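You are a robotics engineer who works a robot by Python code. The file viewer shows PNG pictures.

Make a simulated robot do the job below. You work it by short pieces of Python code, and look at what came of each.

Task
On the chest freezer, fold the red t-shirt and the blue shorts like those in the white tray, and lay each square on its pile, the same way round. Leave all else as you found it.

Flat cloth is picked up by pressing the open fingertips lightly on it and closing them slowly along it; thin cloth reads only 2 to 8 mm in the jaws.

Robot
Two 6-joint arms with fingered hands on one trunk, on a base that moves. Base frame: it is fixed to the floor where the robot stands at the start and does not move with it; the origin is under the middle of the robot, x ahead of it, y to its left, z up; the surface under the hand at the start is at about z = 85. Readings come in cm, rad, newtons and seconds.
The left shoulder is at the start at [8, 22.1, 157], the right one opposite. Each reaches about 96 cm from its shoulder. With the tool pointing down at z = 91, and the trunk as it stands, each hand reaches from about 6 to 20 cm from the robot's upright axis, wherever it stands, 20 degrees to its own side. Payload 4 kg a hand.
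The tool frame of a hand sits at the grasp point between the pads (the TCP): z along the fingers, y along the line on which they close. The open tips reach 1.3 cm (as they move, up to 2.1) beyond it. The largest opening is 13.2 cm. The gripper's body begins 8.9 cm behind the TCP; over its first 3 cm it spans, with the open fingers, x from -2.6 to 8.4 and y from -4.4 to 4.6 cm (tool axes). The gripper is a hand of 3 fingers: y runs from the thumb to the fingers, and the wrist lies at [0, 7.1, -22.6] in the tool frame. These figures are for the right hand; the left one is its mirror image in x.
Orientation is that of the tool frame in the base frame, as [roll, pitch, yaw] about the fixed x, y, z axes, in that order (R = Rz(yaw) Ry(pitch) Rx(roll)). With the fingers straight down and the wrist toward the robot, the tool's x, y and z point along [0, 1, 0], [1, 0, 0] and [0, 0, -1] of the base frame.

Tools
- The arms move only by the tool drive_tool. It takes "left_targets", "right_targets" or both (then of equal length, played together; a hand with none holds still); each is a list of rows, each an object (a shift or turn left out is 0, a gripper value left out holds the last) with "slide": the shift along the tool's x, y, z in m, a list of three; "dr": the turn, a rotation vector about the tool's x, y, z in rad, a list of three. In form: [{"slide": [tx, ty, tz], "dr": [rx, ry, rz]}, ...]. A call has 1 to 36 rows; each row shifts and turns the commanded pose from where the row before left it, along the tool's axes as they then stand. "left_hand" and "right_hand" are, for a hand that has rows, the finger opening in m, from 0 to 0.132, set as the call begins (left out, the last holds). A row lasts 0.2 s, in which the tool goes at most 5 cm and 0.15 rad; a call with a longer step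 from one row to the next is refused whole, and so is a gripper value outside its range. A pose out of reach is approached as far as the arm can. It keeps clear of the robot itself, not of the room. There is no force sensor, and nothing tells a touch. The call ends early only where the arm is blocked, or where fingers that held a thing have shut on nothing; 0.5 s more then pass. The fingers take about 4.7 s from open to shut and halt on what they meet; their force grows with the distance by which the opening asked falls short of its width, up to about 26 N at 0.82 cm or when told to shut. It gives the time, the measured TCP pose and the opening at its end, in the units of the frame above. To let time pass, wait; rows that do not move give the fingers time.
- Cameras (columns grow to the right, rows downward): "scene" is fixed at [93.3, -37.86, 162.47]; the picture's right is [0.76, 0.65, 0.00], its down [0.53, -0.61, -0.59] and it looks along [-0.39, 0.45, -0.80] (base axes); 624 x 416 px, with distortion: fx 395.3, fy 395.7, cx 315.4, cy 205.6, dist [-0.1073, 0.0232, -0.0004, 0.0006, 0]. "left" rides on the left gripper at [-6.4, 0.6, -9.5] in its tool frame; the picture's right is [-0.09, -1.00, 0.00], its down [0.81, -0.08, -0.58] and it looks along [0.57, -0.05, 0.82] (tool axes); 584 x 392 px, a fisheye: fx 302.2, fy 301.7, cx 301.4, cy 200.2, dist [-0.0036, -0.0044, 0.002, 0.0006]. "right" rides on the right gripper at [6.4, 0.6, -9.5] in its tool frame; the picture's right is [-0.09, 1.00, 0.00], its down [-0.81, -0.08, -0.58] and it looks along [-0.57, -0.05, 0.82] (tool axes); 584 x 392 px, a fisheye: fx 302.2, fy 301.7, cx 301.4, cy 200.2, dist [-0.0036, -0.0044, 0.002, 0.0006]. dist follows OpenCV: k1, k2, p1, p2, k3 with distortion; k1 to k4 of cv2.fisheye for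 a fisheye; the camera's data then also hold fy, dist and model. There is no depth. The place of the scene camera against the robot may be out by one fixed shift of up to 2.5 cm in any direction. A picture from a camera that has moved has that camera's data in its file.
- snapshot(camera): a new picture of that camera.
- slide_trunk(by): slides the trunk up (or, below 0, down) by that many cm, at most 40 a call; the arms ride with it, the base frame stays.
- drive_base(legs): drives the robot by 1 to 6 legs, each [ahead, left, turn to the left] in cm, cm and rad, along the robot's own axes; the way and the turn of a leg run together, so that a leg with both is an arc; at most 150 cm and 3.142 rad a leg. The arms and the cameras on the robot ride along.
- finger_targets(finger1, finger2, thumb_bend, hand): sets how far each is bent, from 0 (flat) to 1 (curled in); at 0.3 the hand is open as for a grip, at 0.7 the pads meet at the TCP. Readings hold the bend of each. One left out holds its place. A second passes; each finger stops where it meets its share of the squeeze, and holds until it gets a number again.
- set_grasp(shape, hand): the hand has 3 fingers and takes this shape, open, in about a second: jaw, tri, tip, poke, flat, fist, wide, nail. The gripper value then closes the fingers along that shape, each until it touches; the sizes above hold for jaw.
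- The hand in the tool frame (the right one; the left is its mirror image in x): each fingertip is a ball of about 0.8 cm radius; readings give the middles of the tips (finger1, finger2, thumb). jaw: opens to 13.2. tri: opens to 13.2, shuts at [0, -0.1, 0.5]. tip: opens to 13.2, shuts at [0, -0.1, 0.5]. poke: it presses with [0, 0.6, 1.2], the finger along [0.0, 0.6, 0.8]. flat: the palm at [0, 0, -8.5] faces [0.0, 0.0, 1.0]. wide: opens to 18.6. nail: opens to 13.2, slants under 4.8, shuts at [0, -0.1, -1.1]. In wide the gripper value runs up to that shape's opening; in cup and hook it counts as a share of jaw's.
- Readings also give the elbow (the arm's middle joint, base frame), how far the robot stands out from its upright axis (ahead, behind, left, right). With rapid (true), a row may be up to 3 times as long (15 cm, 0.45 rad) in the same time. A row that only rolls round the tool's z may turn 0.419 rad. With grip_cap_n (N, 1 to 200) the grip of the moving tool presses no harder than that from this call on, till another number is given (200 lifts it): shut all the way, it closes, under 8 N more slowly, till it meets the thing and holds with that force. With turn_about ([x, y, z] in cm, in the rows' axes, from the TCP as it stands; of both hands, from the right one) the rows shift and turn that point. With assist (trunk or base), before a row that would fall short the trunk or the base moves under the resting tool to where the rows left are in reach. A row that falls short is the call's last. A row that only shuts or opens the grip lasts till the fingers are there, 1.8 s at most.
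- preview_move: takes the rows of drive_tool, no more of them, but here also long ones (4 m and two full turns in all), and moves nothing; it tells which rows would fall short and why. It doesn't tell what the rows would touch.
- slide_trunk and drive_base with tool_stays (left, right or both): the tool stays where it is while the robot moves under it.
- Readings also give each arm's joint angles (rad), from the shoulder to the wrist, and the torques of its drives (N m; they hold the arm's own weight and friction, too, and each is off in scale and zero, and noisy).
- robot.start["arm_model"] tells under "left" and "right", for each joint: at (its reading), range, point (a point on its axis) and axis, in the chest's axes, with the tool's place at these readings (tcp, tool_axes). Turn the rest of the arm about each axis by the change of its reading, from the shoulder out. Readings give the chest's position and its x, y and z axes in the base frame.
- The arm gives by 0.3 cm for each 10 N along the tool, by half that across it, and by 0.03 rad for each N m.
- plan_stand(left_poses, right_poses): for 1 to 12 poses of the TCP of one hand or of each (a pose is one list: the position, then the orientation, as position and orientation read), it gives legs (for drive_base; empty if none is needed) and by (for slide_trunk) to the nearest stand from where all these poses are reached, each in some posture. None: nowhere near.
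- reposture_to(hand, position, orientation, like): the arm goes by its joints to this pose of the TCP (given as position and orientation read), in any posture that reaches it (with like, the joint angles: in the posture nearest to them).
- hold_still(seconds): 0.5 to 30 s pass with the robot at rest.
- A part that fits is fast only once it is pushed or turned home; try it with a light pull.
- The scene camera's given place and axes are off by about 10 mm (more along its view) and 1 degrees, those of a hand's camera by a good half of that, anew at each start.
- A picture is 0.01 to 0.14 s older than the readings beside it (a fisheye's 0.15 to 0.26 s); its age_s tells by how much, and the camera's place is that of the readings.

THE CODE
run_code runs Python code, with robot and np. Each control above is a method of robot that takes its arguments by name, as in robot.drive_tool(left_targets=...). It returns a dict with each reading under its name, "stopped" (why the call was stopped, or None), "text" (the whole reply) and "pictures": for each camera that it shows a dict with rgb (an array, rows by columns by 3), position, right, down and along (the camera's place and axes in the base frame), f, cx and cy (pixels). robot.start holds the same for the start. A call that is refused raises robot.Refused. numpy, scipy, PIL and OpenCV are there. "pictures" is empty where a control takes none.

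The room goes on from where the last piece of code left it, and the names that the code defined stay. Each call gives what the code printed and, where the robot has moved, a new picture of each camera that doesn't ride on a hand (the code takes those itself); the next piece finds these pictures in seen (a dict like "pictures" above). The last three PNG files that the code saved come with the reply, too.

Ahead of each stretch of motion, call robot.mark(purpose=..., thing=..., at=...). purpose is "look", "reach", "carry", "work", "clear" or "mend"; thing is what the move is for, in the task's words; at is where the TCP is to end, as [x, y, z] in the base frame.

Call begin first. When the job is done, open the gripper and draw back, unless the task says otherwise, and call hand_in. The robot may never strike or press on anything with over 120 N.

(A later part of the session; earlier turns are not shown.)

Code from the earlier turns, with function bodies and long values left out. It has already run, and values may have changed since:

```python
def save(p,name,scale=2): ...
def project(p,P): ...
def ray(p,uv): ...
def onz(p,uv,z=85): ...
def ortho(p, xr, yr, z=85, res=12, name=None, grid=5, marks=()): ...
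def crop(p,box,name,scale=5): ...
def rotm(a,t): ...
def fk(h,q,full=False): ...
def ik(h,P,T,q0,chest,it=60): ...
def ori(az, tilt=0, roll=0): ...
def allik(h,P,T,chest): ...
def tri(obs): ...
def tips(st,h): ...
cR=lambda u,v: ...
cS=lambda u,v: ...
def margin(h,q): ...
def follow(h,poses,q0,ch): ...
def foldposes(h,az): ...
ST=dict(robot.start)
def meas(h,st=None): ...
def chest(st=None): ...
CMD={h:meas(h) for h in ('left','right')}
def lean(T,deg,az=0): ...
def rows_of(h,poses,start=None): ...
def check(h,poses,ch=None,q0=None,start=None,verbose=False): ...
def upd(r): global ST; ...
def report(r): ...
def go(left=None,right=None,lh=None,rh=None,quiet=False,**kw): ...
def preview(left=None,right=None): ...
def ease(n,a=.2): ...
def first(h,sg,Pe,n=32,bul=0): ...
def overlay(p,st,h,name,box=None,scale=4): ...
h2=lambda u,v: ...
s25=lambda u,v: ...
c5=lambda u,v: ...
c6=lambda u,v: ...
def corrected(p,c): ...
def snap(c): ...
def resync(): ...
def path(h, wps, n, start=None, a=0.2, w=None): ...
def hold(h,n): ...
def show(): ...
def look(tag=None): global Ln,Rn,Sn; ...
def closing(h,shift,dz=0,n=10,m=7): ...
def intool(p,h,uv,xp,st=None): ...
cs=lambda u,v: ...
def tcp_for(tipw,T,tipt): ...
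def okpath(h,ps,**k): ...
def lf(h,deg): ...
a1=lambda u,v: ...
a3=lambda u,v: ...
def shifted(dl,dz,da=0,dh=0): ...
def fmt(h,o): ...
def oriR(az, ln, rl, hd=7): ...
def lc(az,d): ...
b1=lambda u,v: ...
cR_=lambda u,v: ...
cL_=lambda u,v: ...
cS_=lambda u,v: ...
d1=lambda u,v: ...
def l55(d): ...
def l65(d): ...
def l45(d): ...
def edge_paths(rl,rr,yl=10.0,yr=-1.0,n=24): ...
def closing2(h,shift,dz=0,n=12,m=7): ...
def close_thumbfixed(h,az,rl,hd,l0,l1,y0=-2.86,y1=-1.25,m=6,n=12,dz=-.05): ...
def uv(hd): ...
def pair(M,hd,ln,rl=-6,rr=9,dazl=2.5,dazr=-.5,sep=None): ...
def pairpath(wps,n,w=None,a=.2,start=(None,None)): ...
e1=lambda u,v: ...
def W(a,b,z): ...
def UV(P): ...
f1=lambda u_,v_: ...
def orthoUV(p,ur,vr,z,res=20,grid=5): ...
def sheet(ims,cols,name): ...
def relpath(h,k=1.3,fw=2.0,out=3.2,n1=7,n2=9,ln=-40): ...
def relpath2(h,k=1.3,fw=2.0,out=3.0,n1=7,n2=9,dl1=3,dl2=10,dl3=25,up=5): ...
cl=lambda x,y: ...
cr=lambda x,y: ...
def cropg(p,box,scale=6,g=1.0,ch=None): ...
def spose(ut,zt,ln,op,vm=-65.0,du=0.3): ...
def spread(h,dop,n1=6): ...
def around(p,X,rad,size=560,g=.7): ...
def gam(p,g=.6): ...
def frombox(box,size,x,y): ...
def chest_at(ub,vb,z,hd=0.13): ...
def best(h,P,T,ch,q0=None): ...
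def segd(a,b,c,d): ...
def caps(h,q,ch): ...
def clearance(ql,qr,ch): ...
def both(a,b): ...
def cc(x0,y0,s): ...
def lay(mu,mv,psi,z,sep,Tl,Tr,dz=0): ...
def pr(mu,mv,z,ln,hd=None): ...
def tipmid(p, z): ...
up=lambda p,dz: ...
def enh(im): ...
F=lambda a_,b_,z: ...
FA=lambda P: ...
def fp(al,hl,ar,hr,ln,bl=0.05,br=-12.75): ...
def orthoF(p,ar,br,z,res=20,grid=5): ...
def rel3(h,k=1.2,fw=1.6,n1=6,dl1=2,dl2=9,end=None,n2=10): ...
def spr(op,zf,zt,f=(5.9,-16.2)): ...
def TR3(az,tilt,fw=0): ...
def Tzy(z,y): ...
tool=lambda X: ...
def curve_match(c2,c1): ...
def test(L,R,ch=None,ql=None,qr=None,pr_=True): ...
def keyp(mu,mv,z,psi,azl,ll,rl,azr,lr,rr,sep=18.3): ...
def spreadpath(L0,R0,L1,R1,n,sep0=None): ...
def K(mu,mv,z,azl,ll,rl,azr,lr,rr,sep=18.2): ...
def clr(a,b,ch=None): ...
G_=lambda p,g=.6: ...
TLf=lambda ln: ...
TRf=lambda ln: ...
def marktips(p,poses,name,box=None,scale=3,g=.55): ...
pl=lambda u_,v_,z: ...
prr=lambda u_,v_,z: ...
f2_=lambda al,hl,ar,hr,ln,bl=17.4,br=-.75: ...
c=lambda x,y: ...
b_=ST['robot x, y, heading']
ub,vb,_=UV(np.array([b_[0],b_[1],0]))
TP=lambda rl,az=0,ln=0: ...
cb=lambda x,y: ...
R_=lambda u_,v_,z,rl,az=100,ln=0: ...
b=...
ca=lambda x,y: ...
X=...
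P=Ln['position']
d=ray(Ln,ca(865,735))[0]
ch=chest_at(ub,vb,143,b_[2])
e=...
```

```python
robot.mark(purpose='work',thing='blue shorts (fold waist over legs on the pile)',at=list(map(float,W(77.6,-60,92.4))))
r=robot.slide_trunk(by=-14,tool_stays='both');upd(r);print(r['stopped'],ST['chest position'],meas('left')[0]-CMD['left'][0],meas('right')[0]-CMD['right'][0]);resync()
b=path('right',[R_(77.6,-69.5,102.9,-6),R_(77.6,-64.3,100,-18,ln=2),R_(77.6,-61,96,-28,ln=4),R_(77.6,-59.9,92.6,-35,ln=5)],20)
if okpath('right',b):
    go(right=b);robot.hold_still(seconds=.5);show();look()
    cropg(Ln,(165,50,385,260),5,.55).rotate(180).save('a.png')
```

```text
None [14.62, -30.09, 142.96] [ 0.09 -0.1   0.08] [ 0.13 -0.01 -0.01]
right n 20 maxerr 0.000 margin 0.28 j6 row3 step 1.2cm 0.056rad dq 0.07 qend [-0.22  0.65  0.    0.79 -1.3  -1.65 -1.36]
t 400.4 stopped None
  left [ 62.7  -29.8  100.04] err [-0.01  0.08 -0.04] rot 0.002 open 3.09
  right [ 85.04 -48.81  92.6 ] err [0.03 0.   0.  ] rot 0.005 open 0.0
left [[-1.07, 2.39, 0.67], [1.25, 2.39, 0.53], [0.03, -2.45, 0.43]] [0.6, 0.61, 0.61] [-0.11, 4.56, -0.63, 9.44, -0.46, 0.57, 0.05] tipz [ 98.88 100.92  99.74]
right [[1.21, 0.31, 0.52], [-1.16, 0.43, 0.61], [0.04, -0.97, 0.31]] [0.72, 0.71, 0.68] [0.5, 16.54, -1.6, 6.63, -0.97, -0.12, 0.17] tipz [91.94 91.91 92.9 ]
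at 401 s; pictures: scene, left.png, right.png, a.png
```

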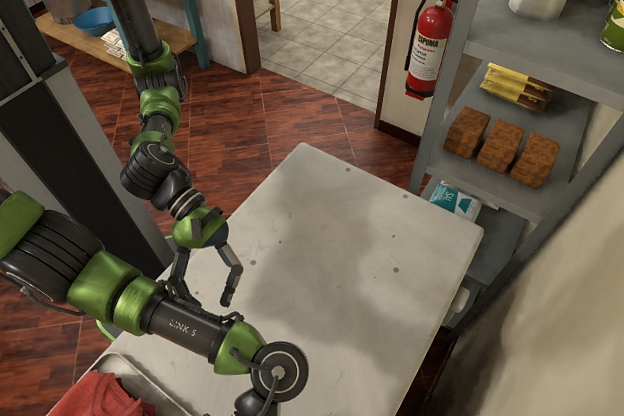

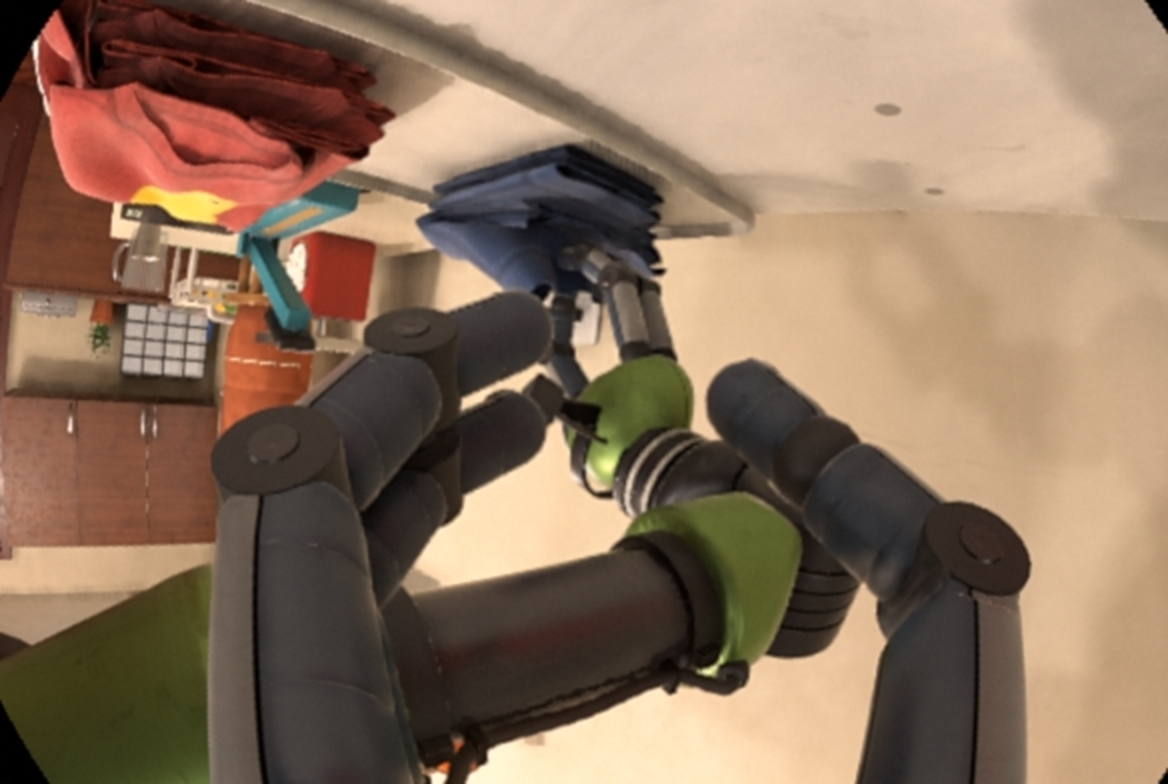

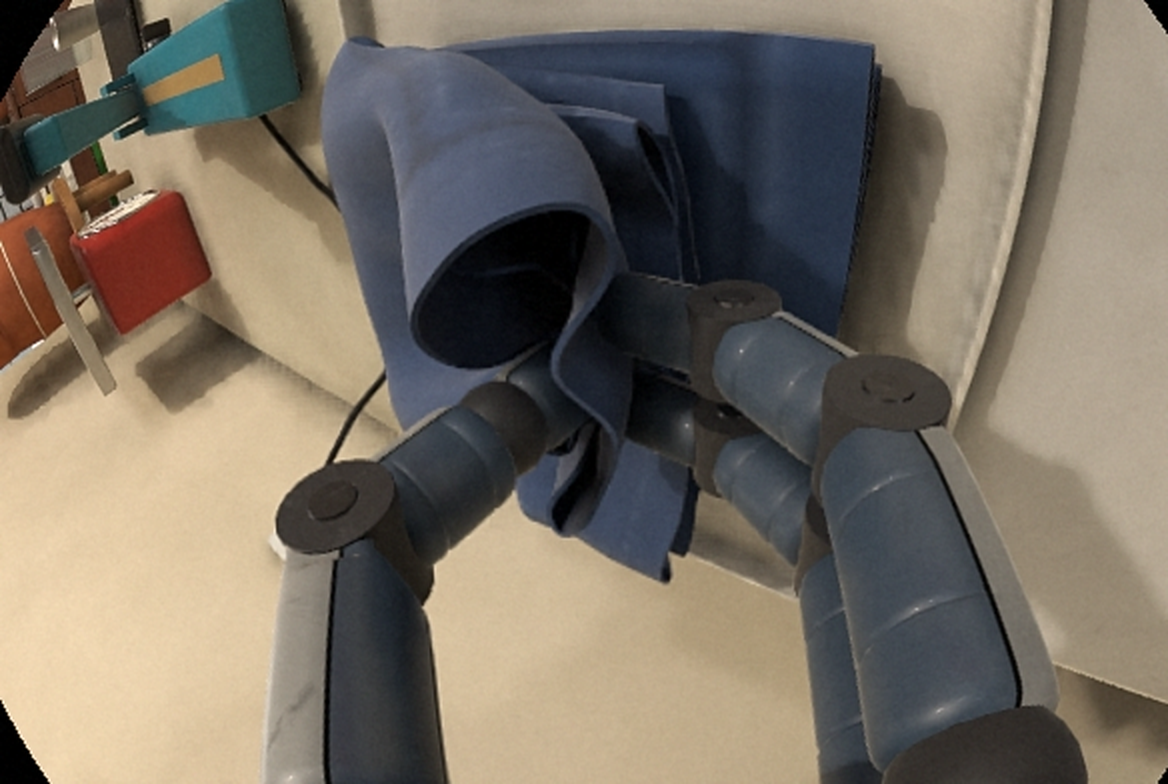

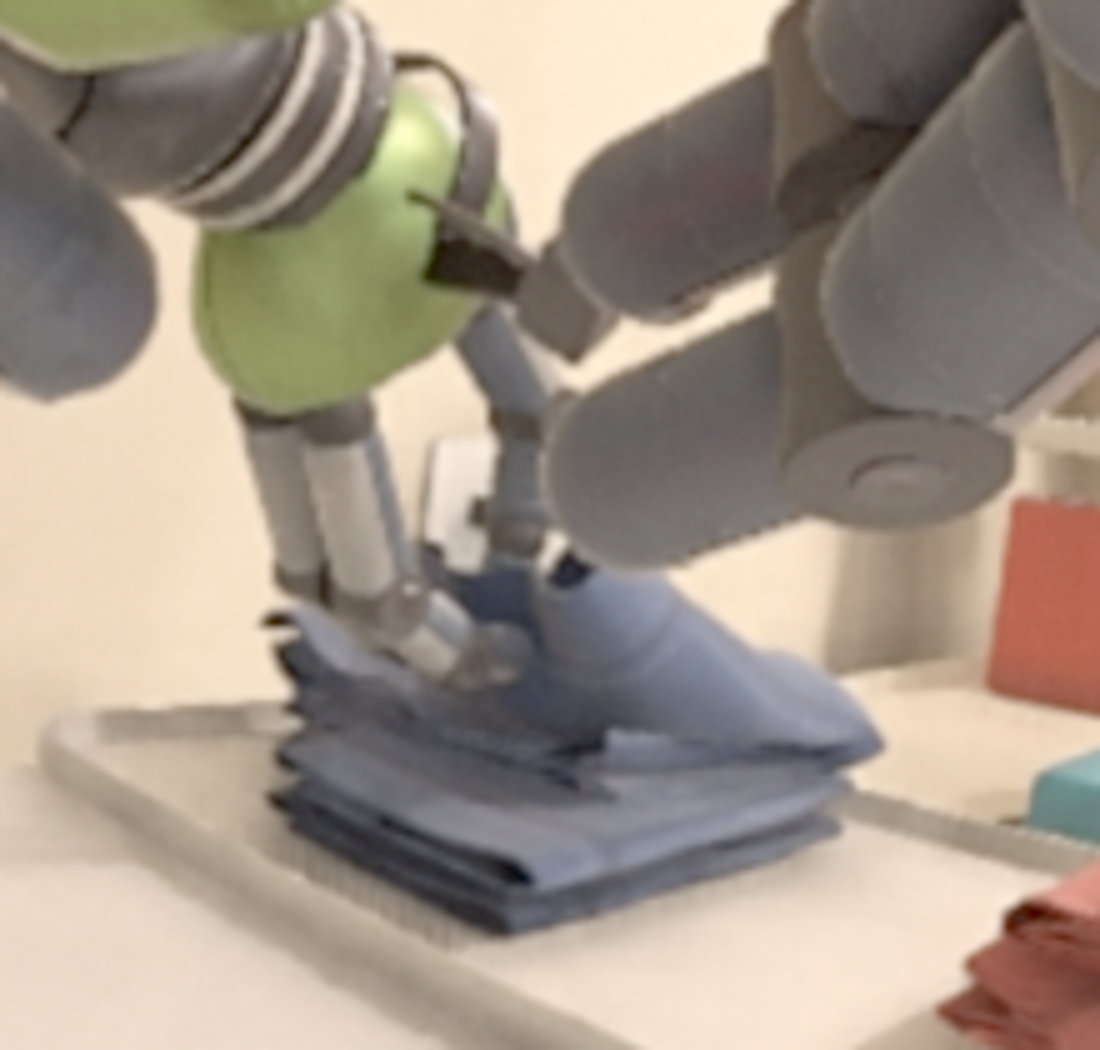

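```python
for n,obs in [('fold near',[(Rn,h2(348,42)),(Ln,ca(882,745))]),('B inner',[(Rn,h2(663,86)),(Ln,ca(615,795))]),('A inner',[(Rn,h2(640,122)),(Ln,ca(607,733))]),('A outer',[(Rn,h2(668,580)),(Ln,ca(265,622))]),('B outer',[(Rn,h2(686,555)),(Ln,ca(275,650))]),('pile waist near',[(Rn,h2(874,45)),(Ln,ca(528,885))]),('waist fold',[(Rn,h2(480,225)),(Ln,ca(590,568))])]:
    X,e=tri(obs);print(n,np.round(UV(X),1),e)
print(np.round([UV(onz(Rn,h2(*q),91)[0]) for q in [(325,120),(350,250),(385,370),(400,420)]],1))
print(np.round([UV(t) for t in tips(ST,'right')],1))
```

```text
fold near [ 70.9 -71.3  89.6] [2.2, 1.0]
B inner [ 72.8 -60.9  88.9] [3.4, 1.2]
A inner [ 73.2 -60.6  90.5] [1.9, 0.6]
A outer [ 87.6 -60.1  90.5] [1.3, 0.6]
B outer [ 86.6 -59.9  89.9] [2.3, 0.9]
pile waist near [ 71.6 -56.7  87.5] [4.5, 1.6]
waist fold [ 73.9 -60.4  94.9] [14.0, 3.2]
[[ 73.1 -71.5  91. ]
 [ 77.7 -72.   91. ]
 [ 82.9 -72.2  91. ]
 [ 85.5 -72.5  91. ]]
[[ 76.5 -60.   91.9]
 [ 78.8 -59.8  91.9]
 [ 77.7 -60.9  92.9]]
at 401 s; pictures: none, as the robot has not moved
```

```python
PR,TR=CMD['right'];fm=PR+TR@np.array([0,.4,.56]);b=[]
for i in range(5):
    s=min(1,(i+1)/5);b.append((tcp_for(fm+W(0,.8*s*s,-.35*min(1,(i+1)/3)),TR,[0,.4+1.65*s,.53]),TR))
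T2=oriR(100,5,-26,7.8);T3=oriR(100,5,-20,7.8)
b+=path('right',[(tcp_for(fm+W(0,4,-.5),T2,[0,2.05,.5]),T2),(tcp_for(fm+W(0,6.5,.8),T3,[0,2.05,.5]),T3),(W(77,-57,100),oriR(102,5,-8,7.8))],17,start=b[-1],w=[3.5,3,7])
if okpath('right',b):
    robot.mark(purpose='clear',thing='blue shorts',at=list(map(float,b[-1][0])))
    go(right=b,rh=2.6,grip_cap_n=200);robot.hold_still(seconds=.5);show();look()
    cropg(Ln,(165,50,385,260),5,.55).rotate(180).save('a.png')
```

```text
right n 22 maxerr 0.000 margin 0.24 j6 row21 step 1.1cm 0.045rad dq 0.05 qend [-0.13  0.58  0.    1.33 -0.87 -1.77 -1.74]
t 405.5 stopped None
  left [ 62.7  -29.82 100.04] err [-0.01  0.06 -0.04] rot 0.002 open 3.09
  right [ 84.14 -45.98  99.93] err [ 0.12  0.04 -0.07] rot 0.004 open 2.6
left [[-1.07, 2.39, 0.67], [1.25, 2.39, 0.53], [0.03, -2.45, 0.43]] [0.6, 0.61, 0.61] [0.05, 5.06, -0.36, 9.54, -0.53, 0.53, 0.03] tipz [ 98.88 100.92  99.74]
right [[1.11, 2.04, 0.51], [-1.19, 2.11, 0.56], [0.03, -2.23, 0.4]] [0.62, 0.62, 0.62] [1.06, 16.7, -1.14, 7.78, -0.54, 0.1, 0.08] tipz [99.04 99.15 99.86]
at 406 s; pictures: scene, left.png, right.png, a.png
```

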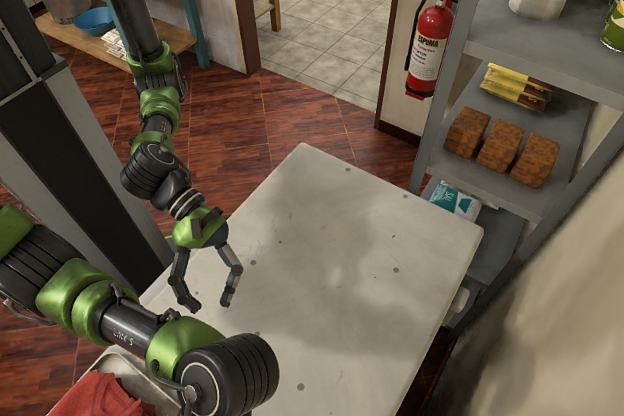

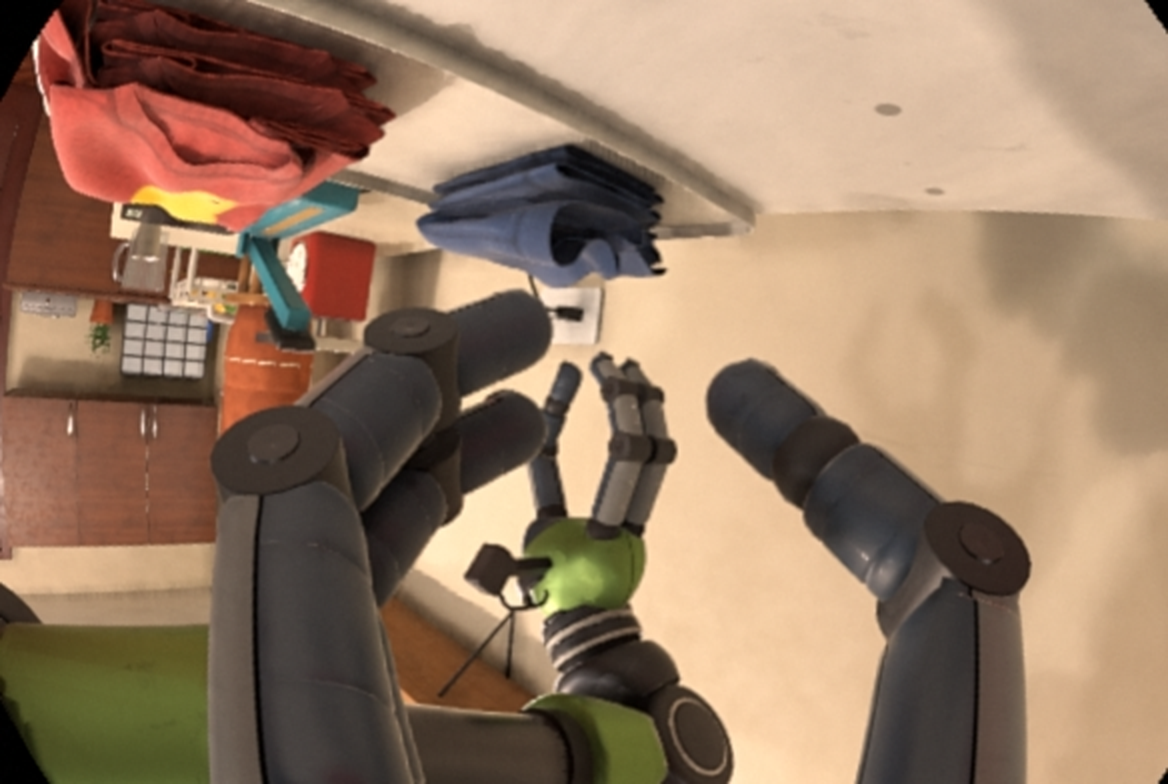

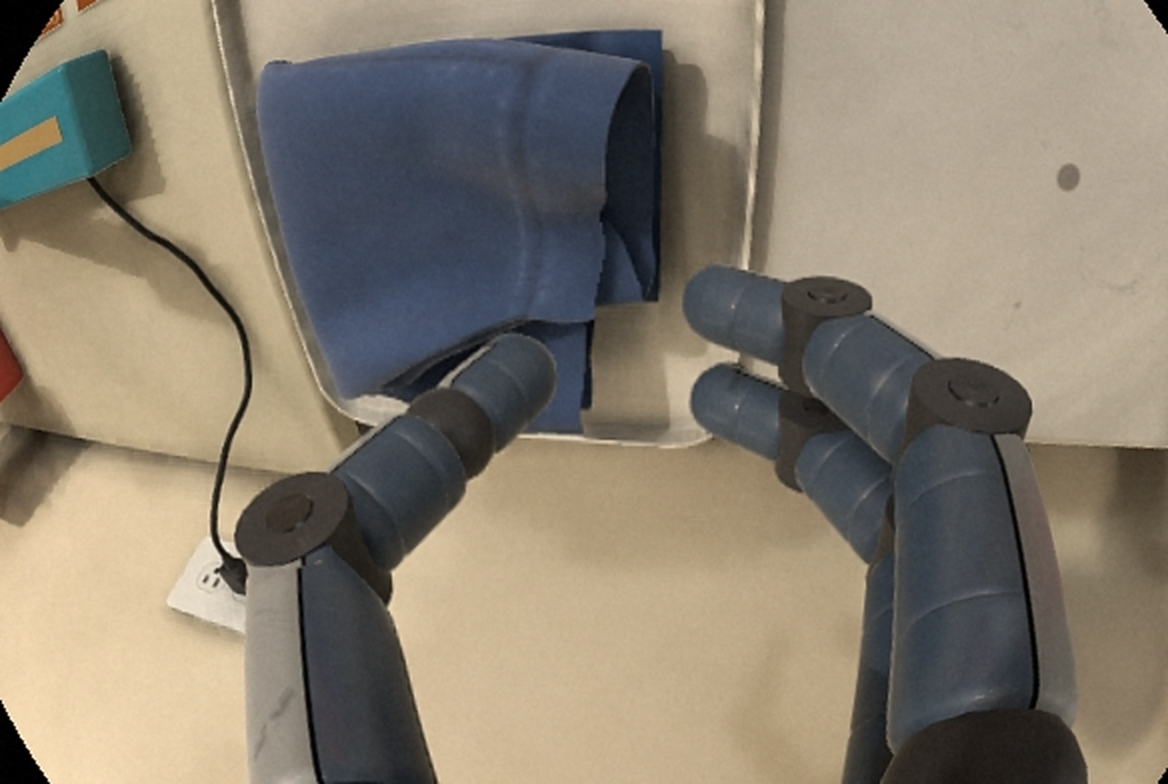

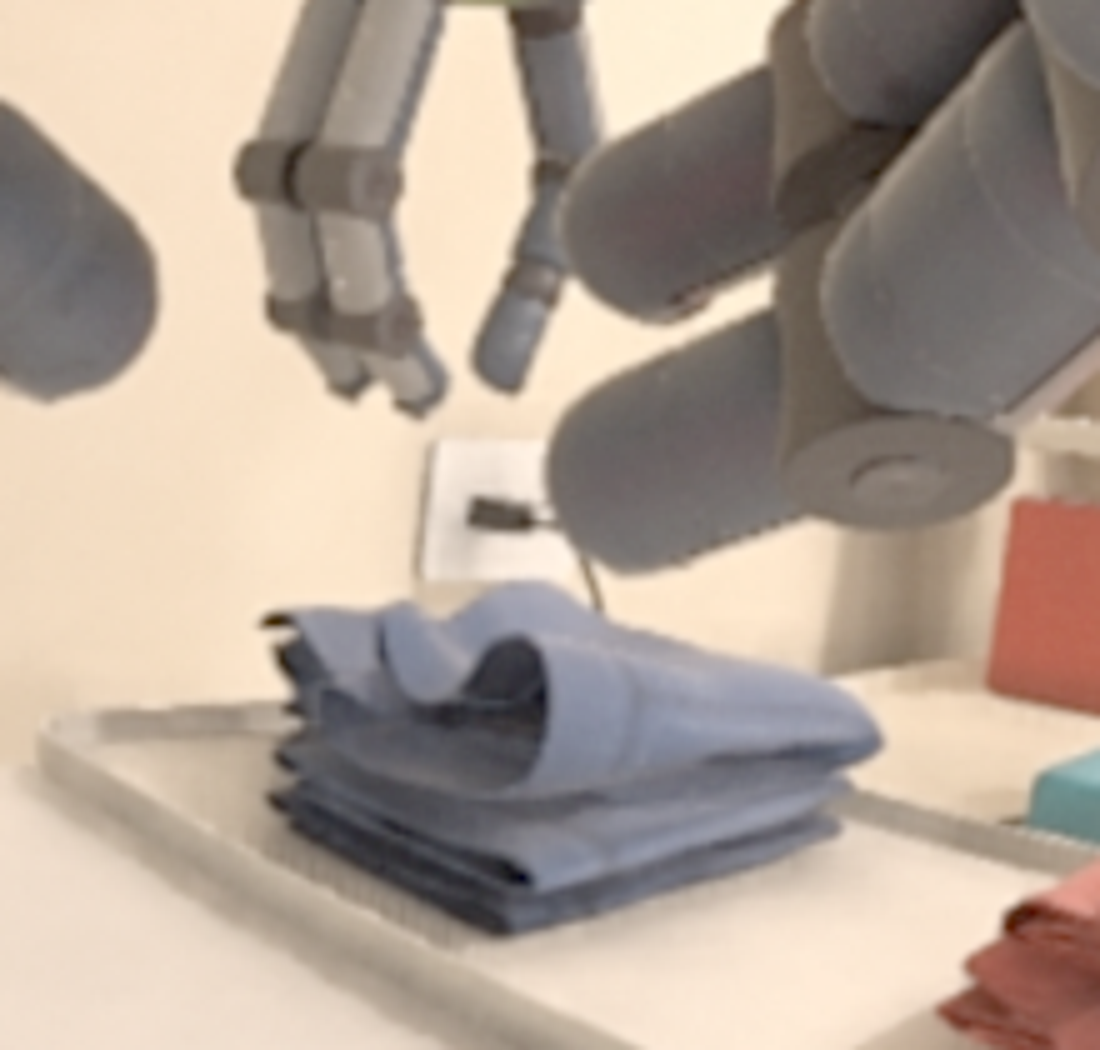

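```python
for n,obs in [('fold near',[(Rn,h2(266,66)),(Ln,ca(882,745))]),('fold far',[(Rn,h2(342,393)),(Ln,ca(520,590))]),('waist fold',[(Rn,h2(640,63)),(Ln,ca(545,745))]),('waist top',[(Rn,h2(608,130)),(Ln,ca(530,637))]),('waist dip',[(Rn,h2(604,215)),(Ln,ca(450,690))]),('waist far',[(Rn,h2(594,320)),(Ln,ca(392,608))]),('A outer',[(Rn,h2(582,432)),(Ln,ca(265,622))]),('pile waist near',[(Rn,h2(661,31)),(Ln,ca(528,885))]),('pile waist far',[(Rn,h2(656,300)),(Ln,ca(278,752))])]:
    X,e=tri(obs);print(n,np.round(UV(X),1),e)
cropg(Rn,(115,5,350,230),5,.55).save('b.png')
orthoUV(gam(Rn),(66,92),(-78,-52),91,28).save('c.png')
```

```text
fold near [ 71.  -71.5  89.5] [1.9, 1.0]
fold far [ 85.4 -70.3  91.7] [4.8, 2.4]
waist fold [ 72.4 -57.4  90.7] [1.8, 0.9]
waist top [ 74.  -58.1  93. ] [1.7, 0.8]
waist dip [ 77.3 -58.7  90.9] [0.6, 0.3]
waist far [ 80.4 -59.   92.5] [1.6, 0.8]
A outer [ 87.4 -60.1  90.5] [0.2, 0.1]
pile waist near [ 71.7 -56.8  87.4] [3.0, 1.8]
pile waist far [ 82.3 -57.1  87.8] [0.0, 0.0]
at 406 s; pictures: b.png, c.png
```

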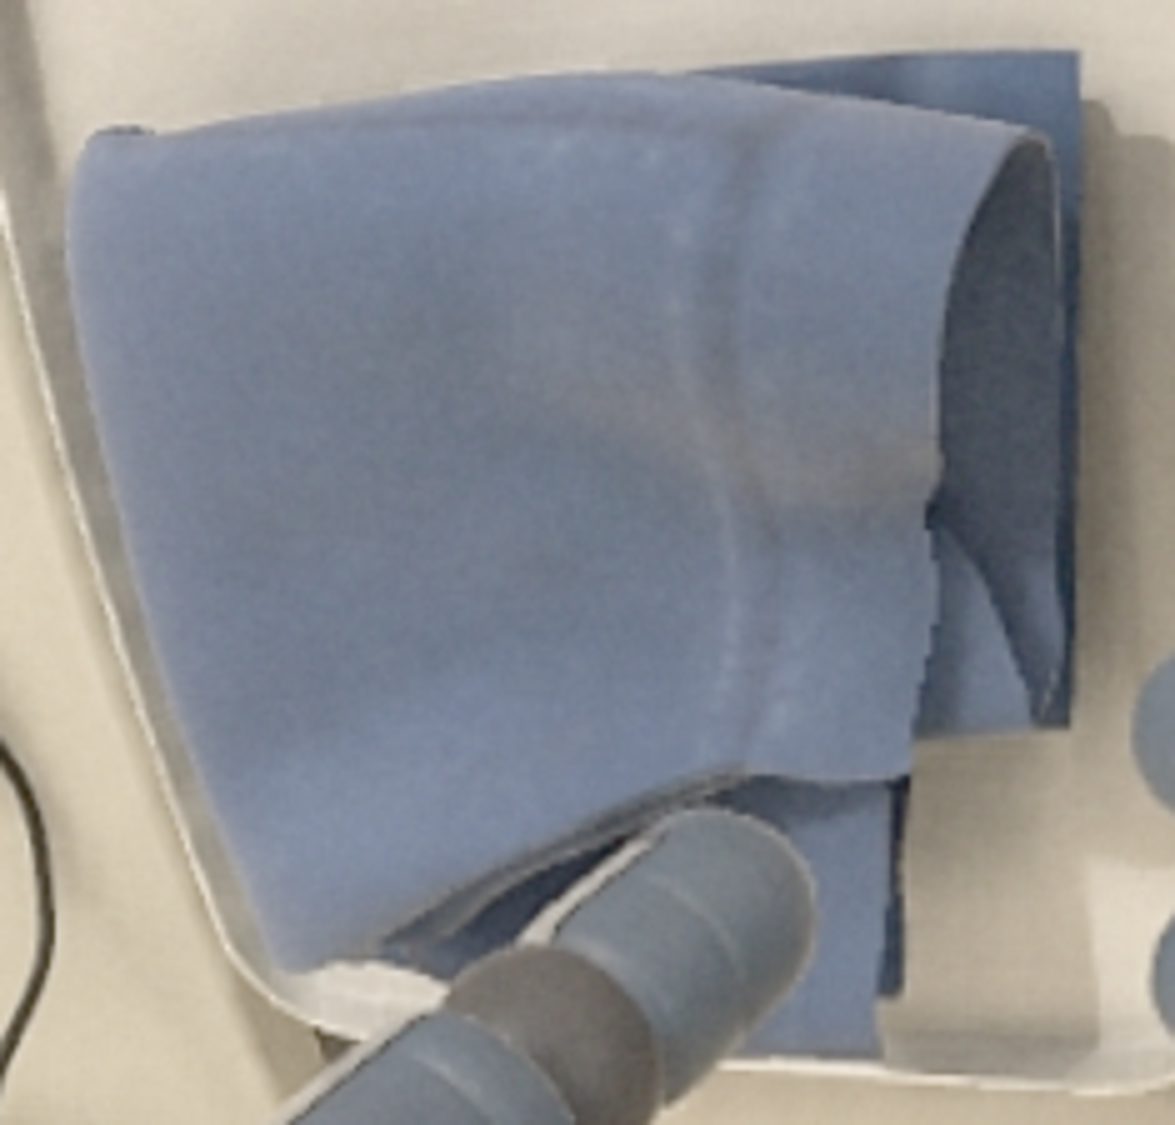

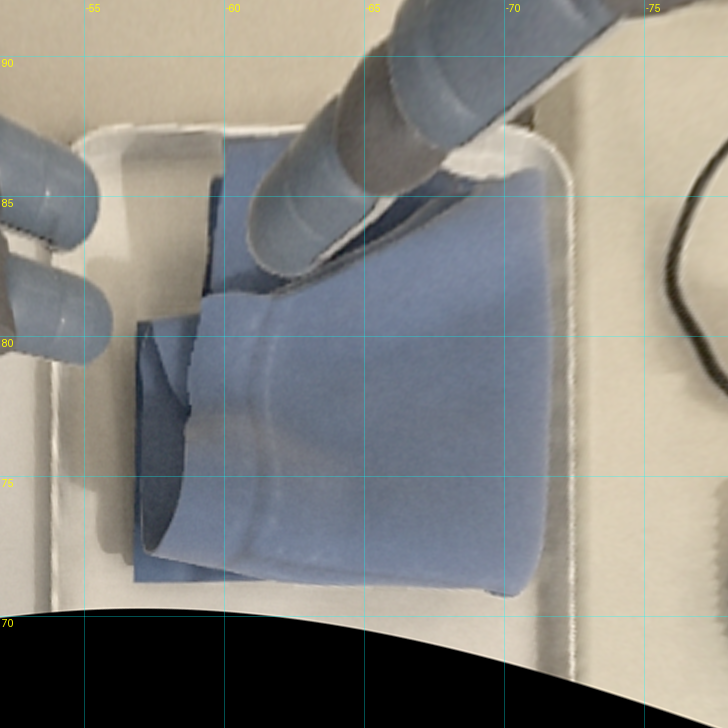

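```python
T1=oriR(97,0,-1,7.8)
b=path('right',[(W(73.6,-64.8,97.2),T1)],13)
if okpath('right',b):
    robot.mark(purpose='work',thing='blue shorts (press the folds flat)',at=list(map(float,W(73.6,-64.8,90.2))))
    go(right=b,rh=9.0);show()
    ft=np.array(ST['right_fingertips']);fmid=ft[:2].mean(0)
    p1=(tcp_for(W(73.6,-59.5,89.0),T1,fmid),T1);print(np.round([UV(p1[0]+T1@t) for t in ft],1))
    b=path('right',[(p1[0]+[0,0,3],T1),p1],9)+[p1]*2
    if abs(ST['right_opening']-9)<.4 and okpath('right',b):
        go(right=b);show();look();cropg(Ln,(165,50,385,260),5,.55).rotate(180).save('a.png')
```

```text
right n 13 maxerr 0.000 margin 0.23 j6 row9 step 0.9cm 0.017rad dq 0.02 qend [ 0.05  0.53  0.    1.35 -0.73 -1.78 -1.82]
t 409.1 stopped None
  left [ 62.71 -29.83 100.04] err [ 0.    0.05 -0.04] rot 0.002 open 3.09
  right [ 81.78 -54.27  97.14] err [ 0.07 -0.06 -0.06] rot 0.007 open 9.05
left [[-1.07, 2.39, 0.67], [1.25, 2.39, 0.53], [0.03, -2.45, 0.43]] [0.6, 0.61, 0.61] [0.28, 4.59, -0.62, 9.35, -0.41, 0.6, 0.07] tipz [ 98.88 100.92  99.74]
right [[1.15, 5.28, 0.57], [-1.24, 5.2, 0.56], [-0.03, -5.31, 0.37]] [0.43, 0.43, 0.42] [0.81, 14.8, -1.48, 8.26, -0.48, 0.33, 0.01] tipz [96.45 96.46 96.89]
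[[ 72.4 -59.4  89. ]
 [ 74.8 -59.6  89. ]
 [ 73.4 -70.   89.4]]
right n 11 maxerr 0.000 margin 0.23 j6 row0 step 1.0cm 0.000rad dq 0.03 qend [ 0.05  0.51  0.    1.18 -0.72 -1.63 -1.68]
t 411.6 stopped None
  left [ 62.63 -29.79 100.06] err [-0.08  0.09 -0.02] rot 0.002 open 3.09
  right [ 81.74 -54.17  90.21] err [ 0.15 -0.01  0.55] rot 0.007 open 8.89
left [[-1.07, 2.39, 0.67], [1.25, 2.39, 0.53], [0.03, -2.45, 0.43]] [0.6, 0.61, 0.61] [0.26, 5.29, -0.47, 9.64, -0.48, 0.56, 0.07] tipz [ 98.9  100.94  99.76]
right [[1.14, 5.37, 0.44], [-1.18, 5.36, 0.52], [-0.03, -5.31, 0.37]] [0.43, 0.43, 0.43] [0.59, 9.82, -1.21, 2.81, 0.76, 0.2, 0.19] tipz [89.64 89.56 89.97]
at 412 s; pictures: scene, left.png, right.png, a.png
```

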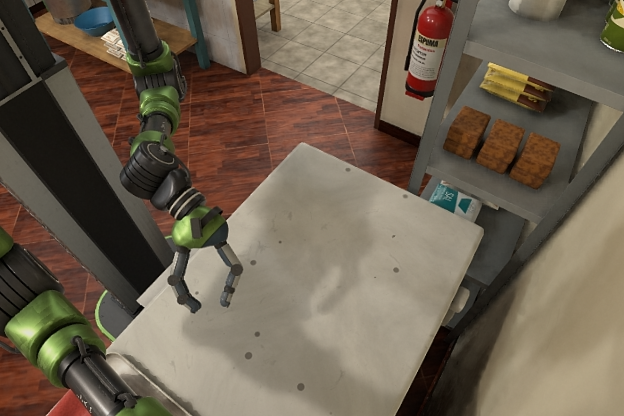

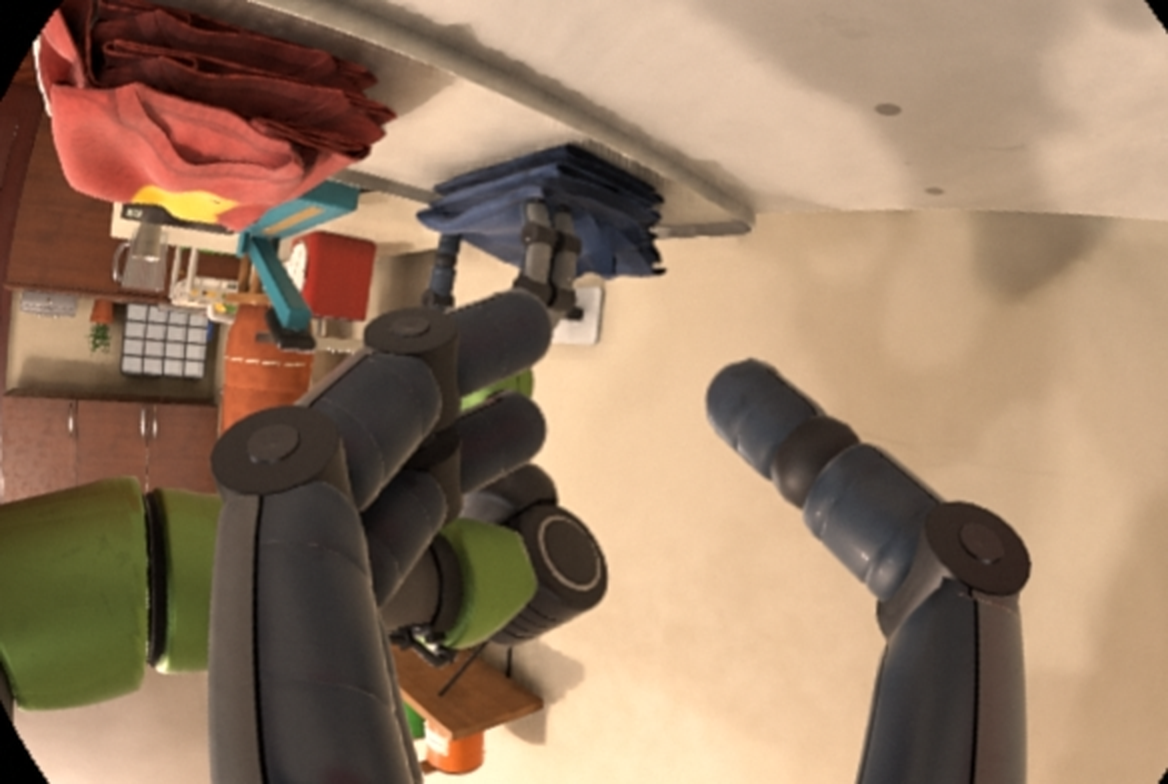

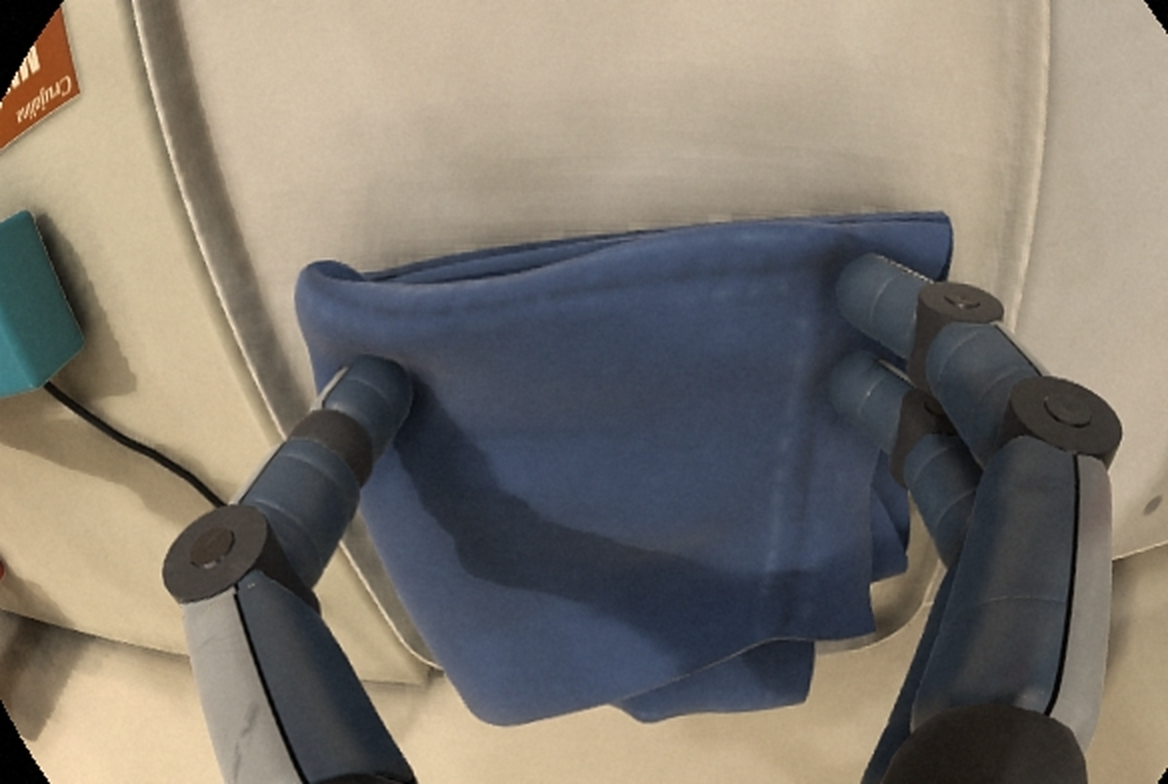

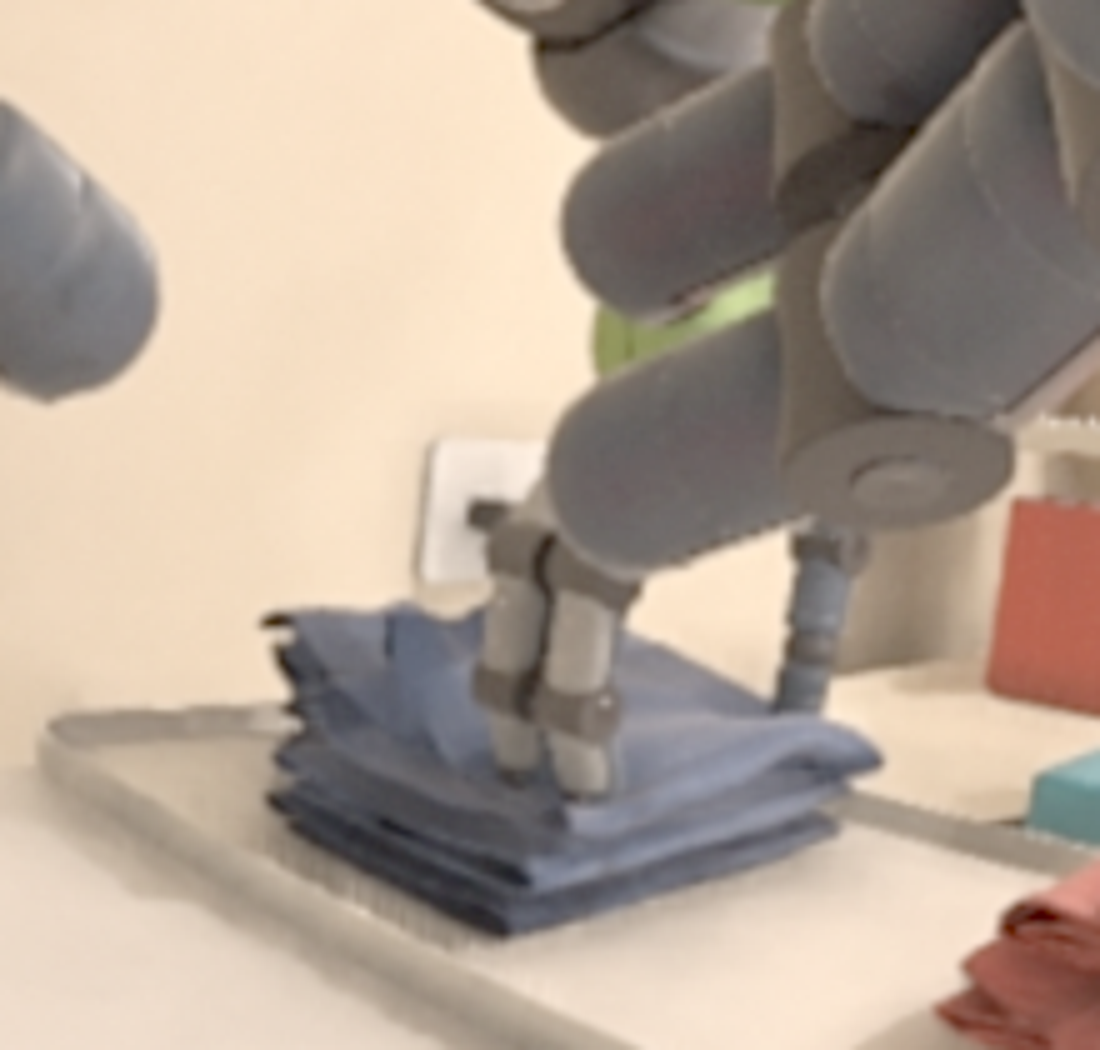

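```python
T2=oriR(114,0,-1,7.8)
p2=(tcp_for(W(79.8,-60.3,89.55),T2,fmid),T2);print(np.round([UV(p2[0]+T2@t) for t in ft],1))
P0=CMD['right'][0]
b=path('right',[(P0+[0,0,4.2],T1),((P0+p2[0])/2+[0,0,6.2],oriR(105,0,-1,7.8)),(p2[0]+[0,0,4.3],T2),p2],20)+[p2]*2
if okpath('right',b):
    robot.mark(purpose='work',thing='blue shorts (press the folds flat)',at=list(map(float,p2[0])))
    go(right=b);show();look();cropg(Ln,(165,50,385,260),5,.55).rotate(180).save('a.png')
```

```text
[[ 78.6 -60.6  89.6]
 [ 81.  -60.   89.5]
 [ 82.7 -70.4  89.9]]
right n 22 maxerr 0.000 margin 0.30 j6 row5 step 1.4cm 0.040rad dq 0.07 qend [ 0.06  0.73  0.    0.81 -0.69 -1.32 -1.82]
t 416.6 stopped None
  left [ 62.65 -29.82 100.06] err [-0.06  0.06 -0.02] rot 0.002 open 3.09
  right [ 89.39 -53.73  90.55] err [ 0.06 -0.02  0.35] rot 0.008 open 8.89
left [[-1.07, 2.39, 0.67], [1.25, 2.39, 0.53], [0.03, -2.45, 0.43]] [0.6, 0.61, 0.61] [0.32, 4.85, -0.52, 9.67, -0.44, 0.54, 0.04] tipz [ 98.9  100.94  99.76]
right [[1.14, 5.37, 0.44], [-1.13, 5.36, 0.43], [-0.03, -5.31, 0.37]] [0.43, 0.42, 0.44] [-0.45, 14.1, -1.24, 5.19, -0.02, 0.27, 0.15] tipz [90.06 90.06 90.24]
at 417 s; pictures: scene, left.png, right.png, a.png
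```

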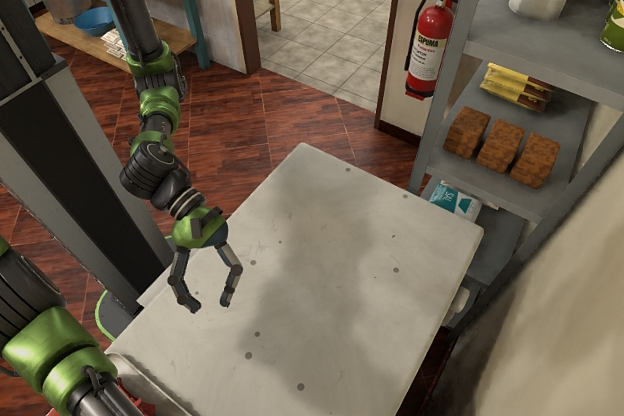

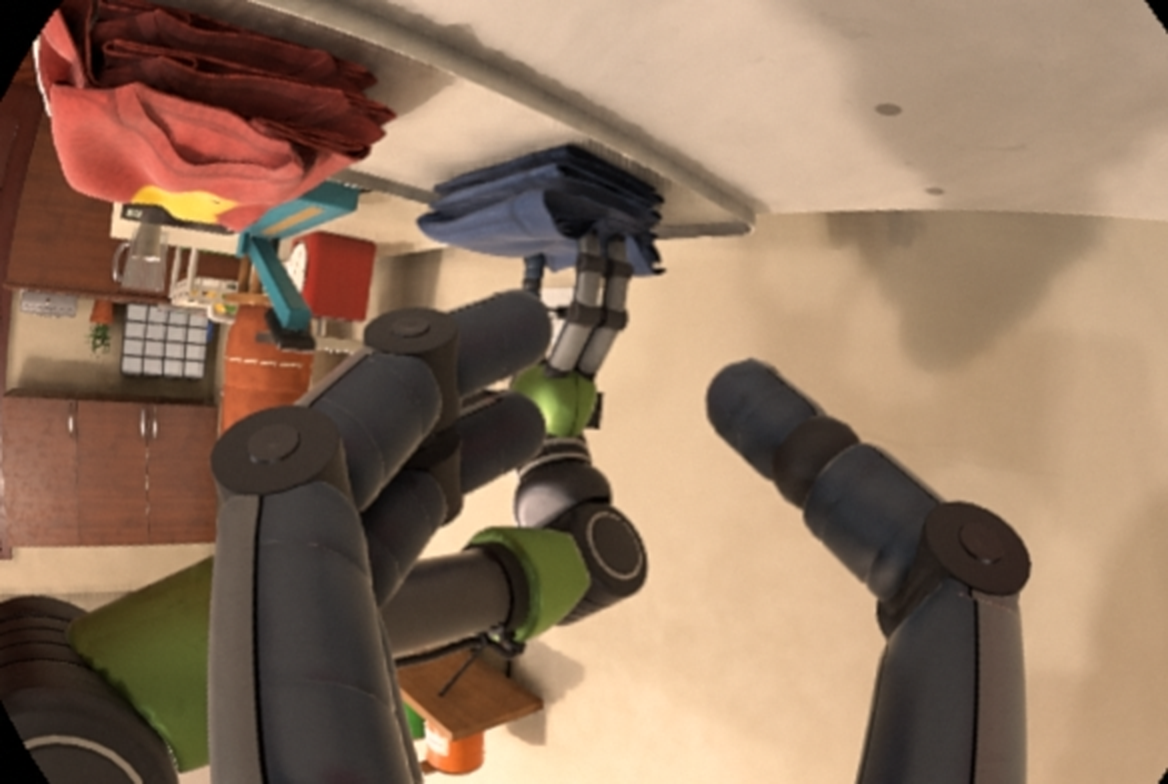

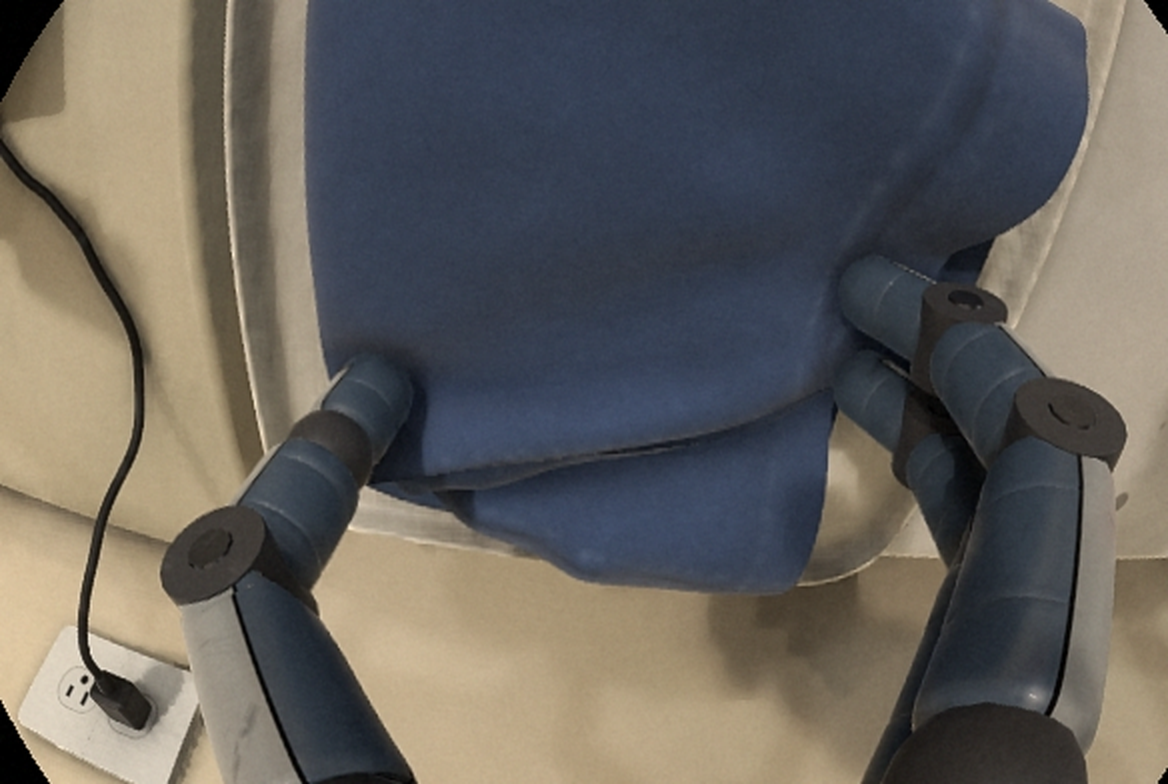

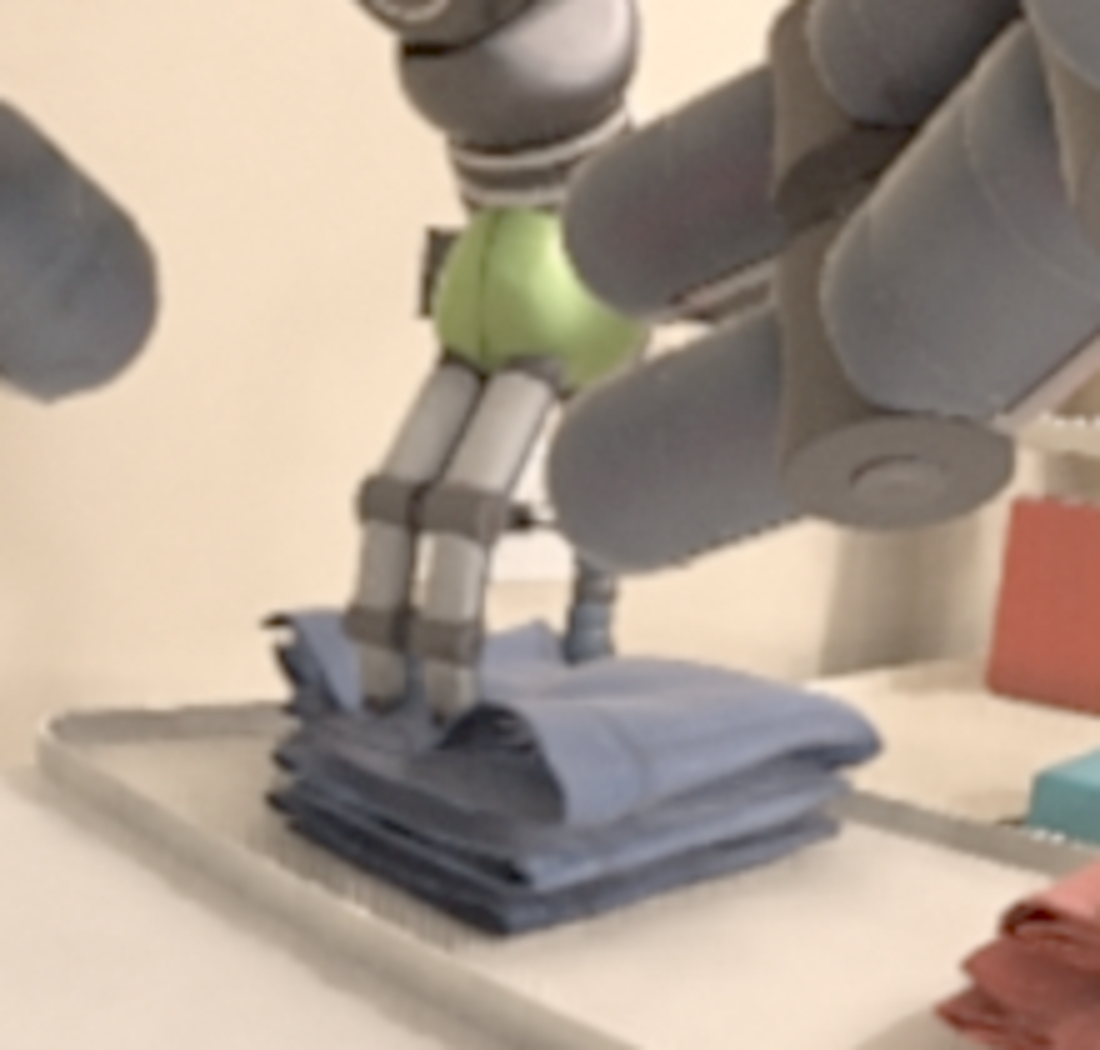

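```python
P0,T0=CMD['right']
b=path('right',[(P0+[0,0,6],T0),(W(74,-62,105),oriR(135,6,2,7.8)),(W(65,-59,111),oriR(160,12,4,7.8))],20)
a=[CMD['left']]*len(b)
if both(a,b):
    robot.mark(purpose='clear',thing='blue shorts',at=list(map(float,b[-1][0])))
    go(right=b);robot.hold_still(seconds=1);look()
    cropg(Ln,(10,0,385,170),3,.6).rotate(180).save('a.png')
    orthoUV(gam(Rn),(38,92),(-80,-50),90.5,16).save('b.png')
```

```text
left n 20 maxerr 0.000 margin 0.22 j4 row0 step 0.0cm 0.000rad dq 0.00 qend [-0.71 -0.22  0.    2.1  -0.74 -1.01 -1.12]
right n 20 maxerr 0.000 margin 0.08 j4 row19 step 2.1cm 0.072rad dq 0.12 qend [ 0.08  0.24  0.    2.24 -0.19 -1.63 -2.78]
clearance (np.float64(14.0), 'knuckles', 'upper')
t 421.2 stopped None
  left [ 62.71 -29.84 100.04] err [ 0.    0.04 -0.04] rot 0.002 open 3.09
  right [ 72.49 -49.51 110.98] err [ 0.08  0.12 -0.02] rot 0.005 open 9.15
at 422 s; pictures: scene, right.png, a.png, b.png
```

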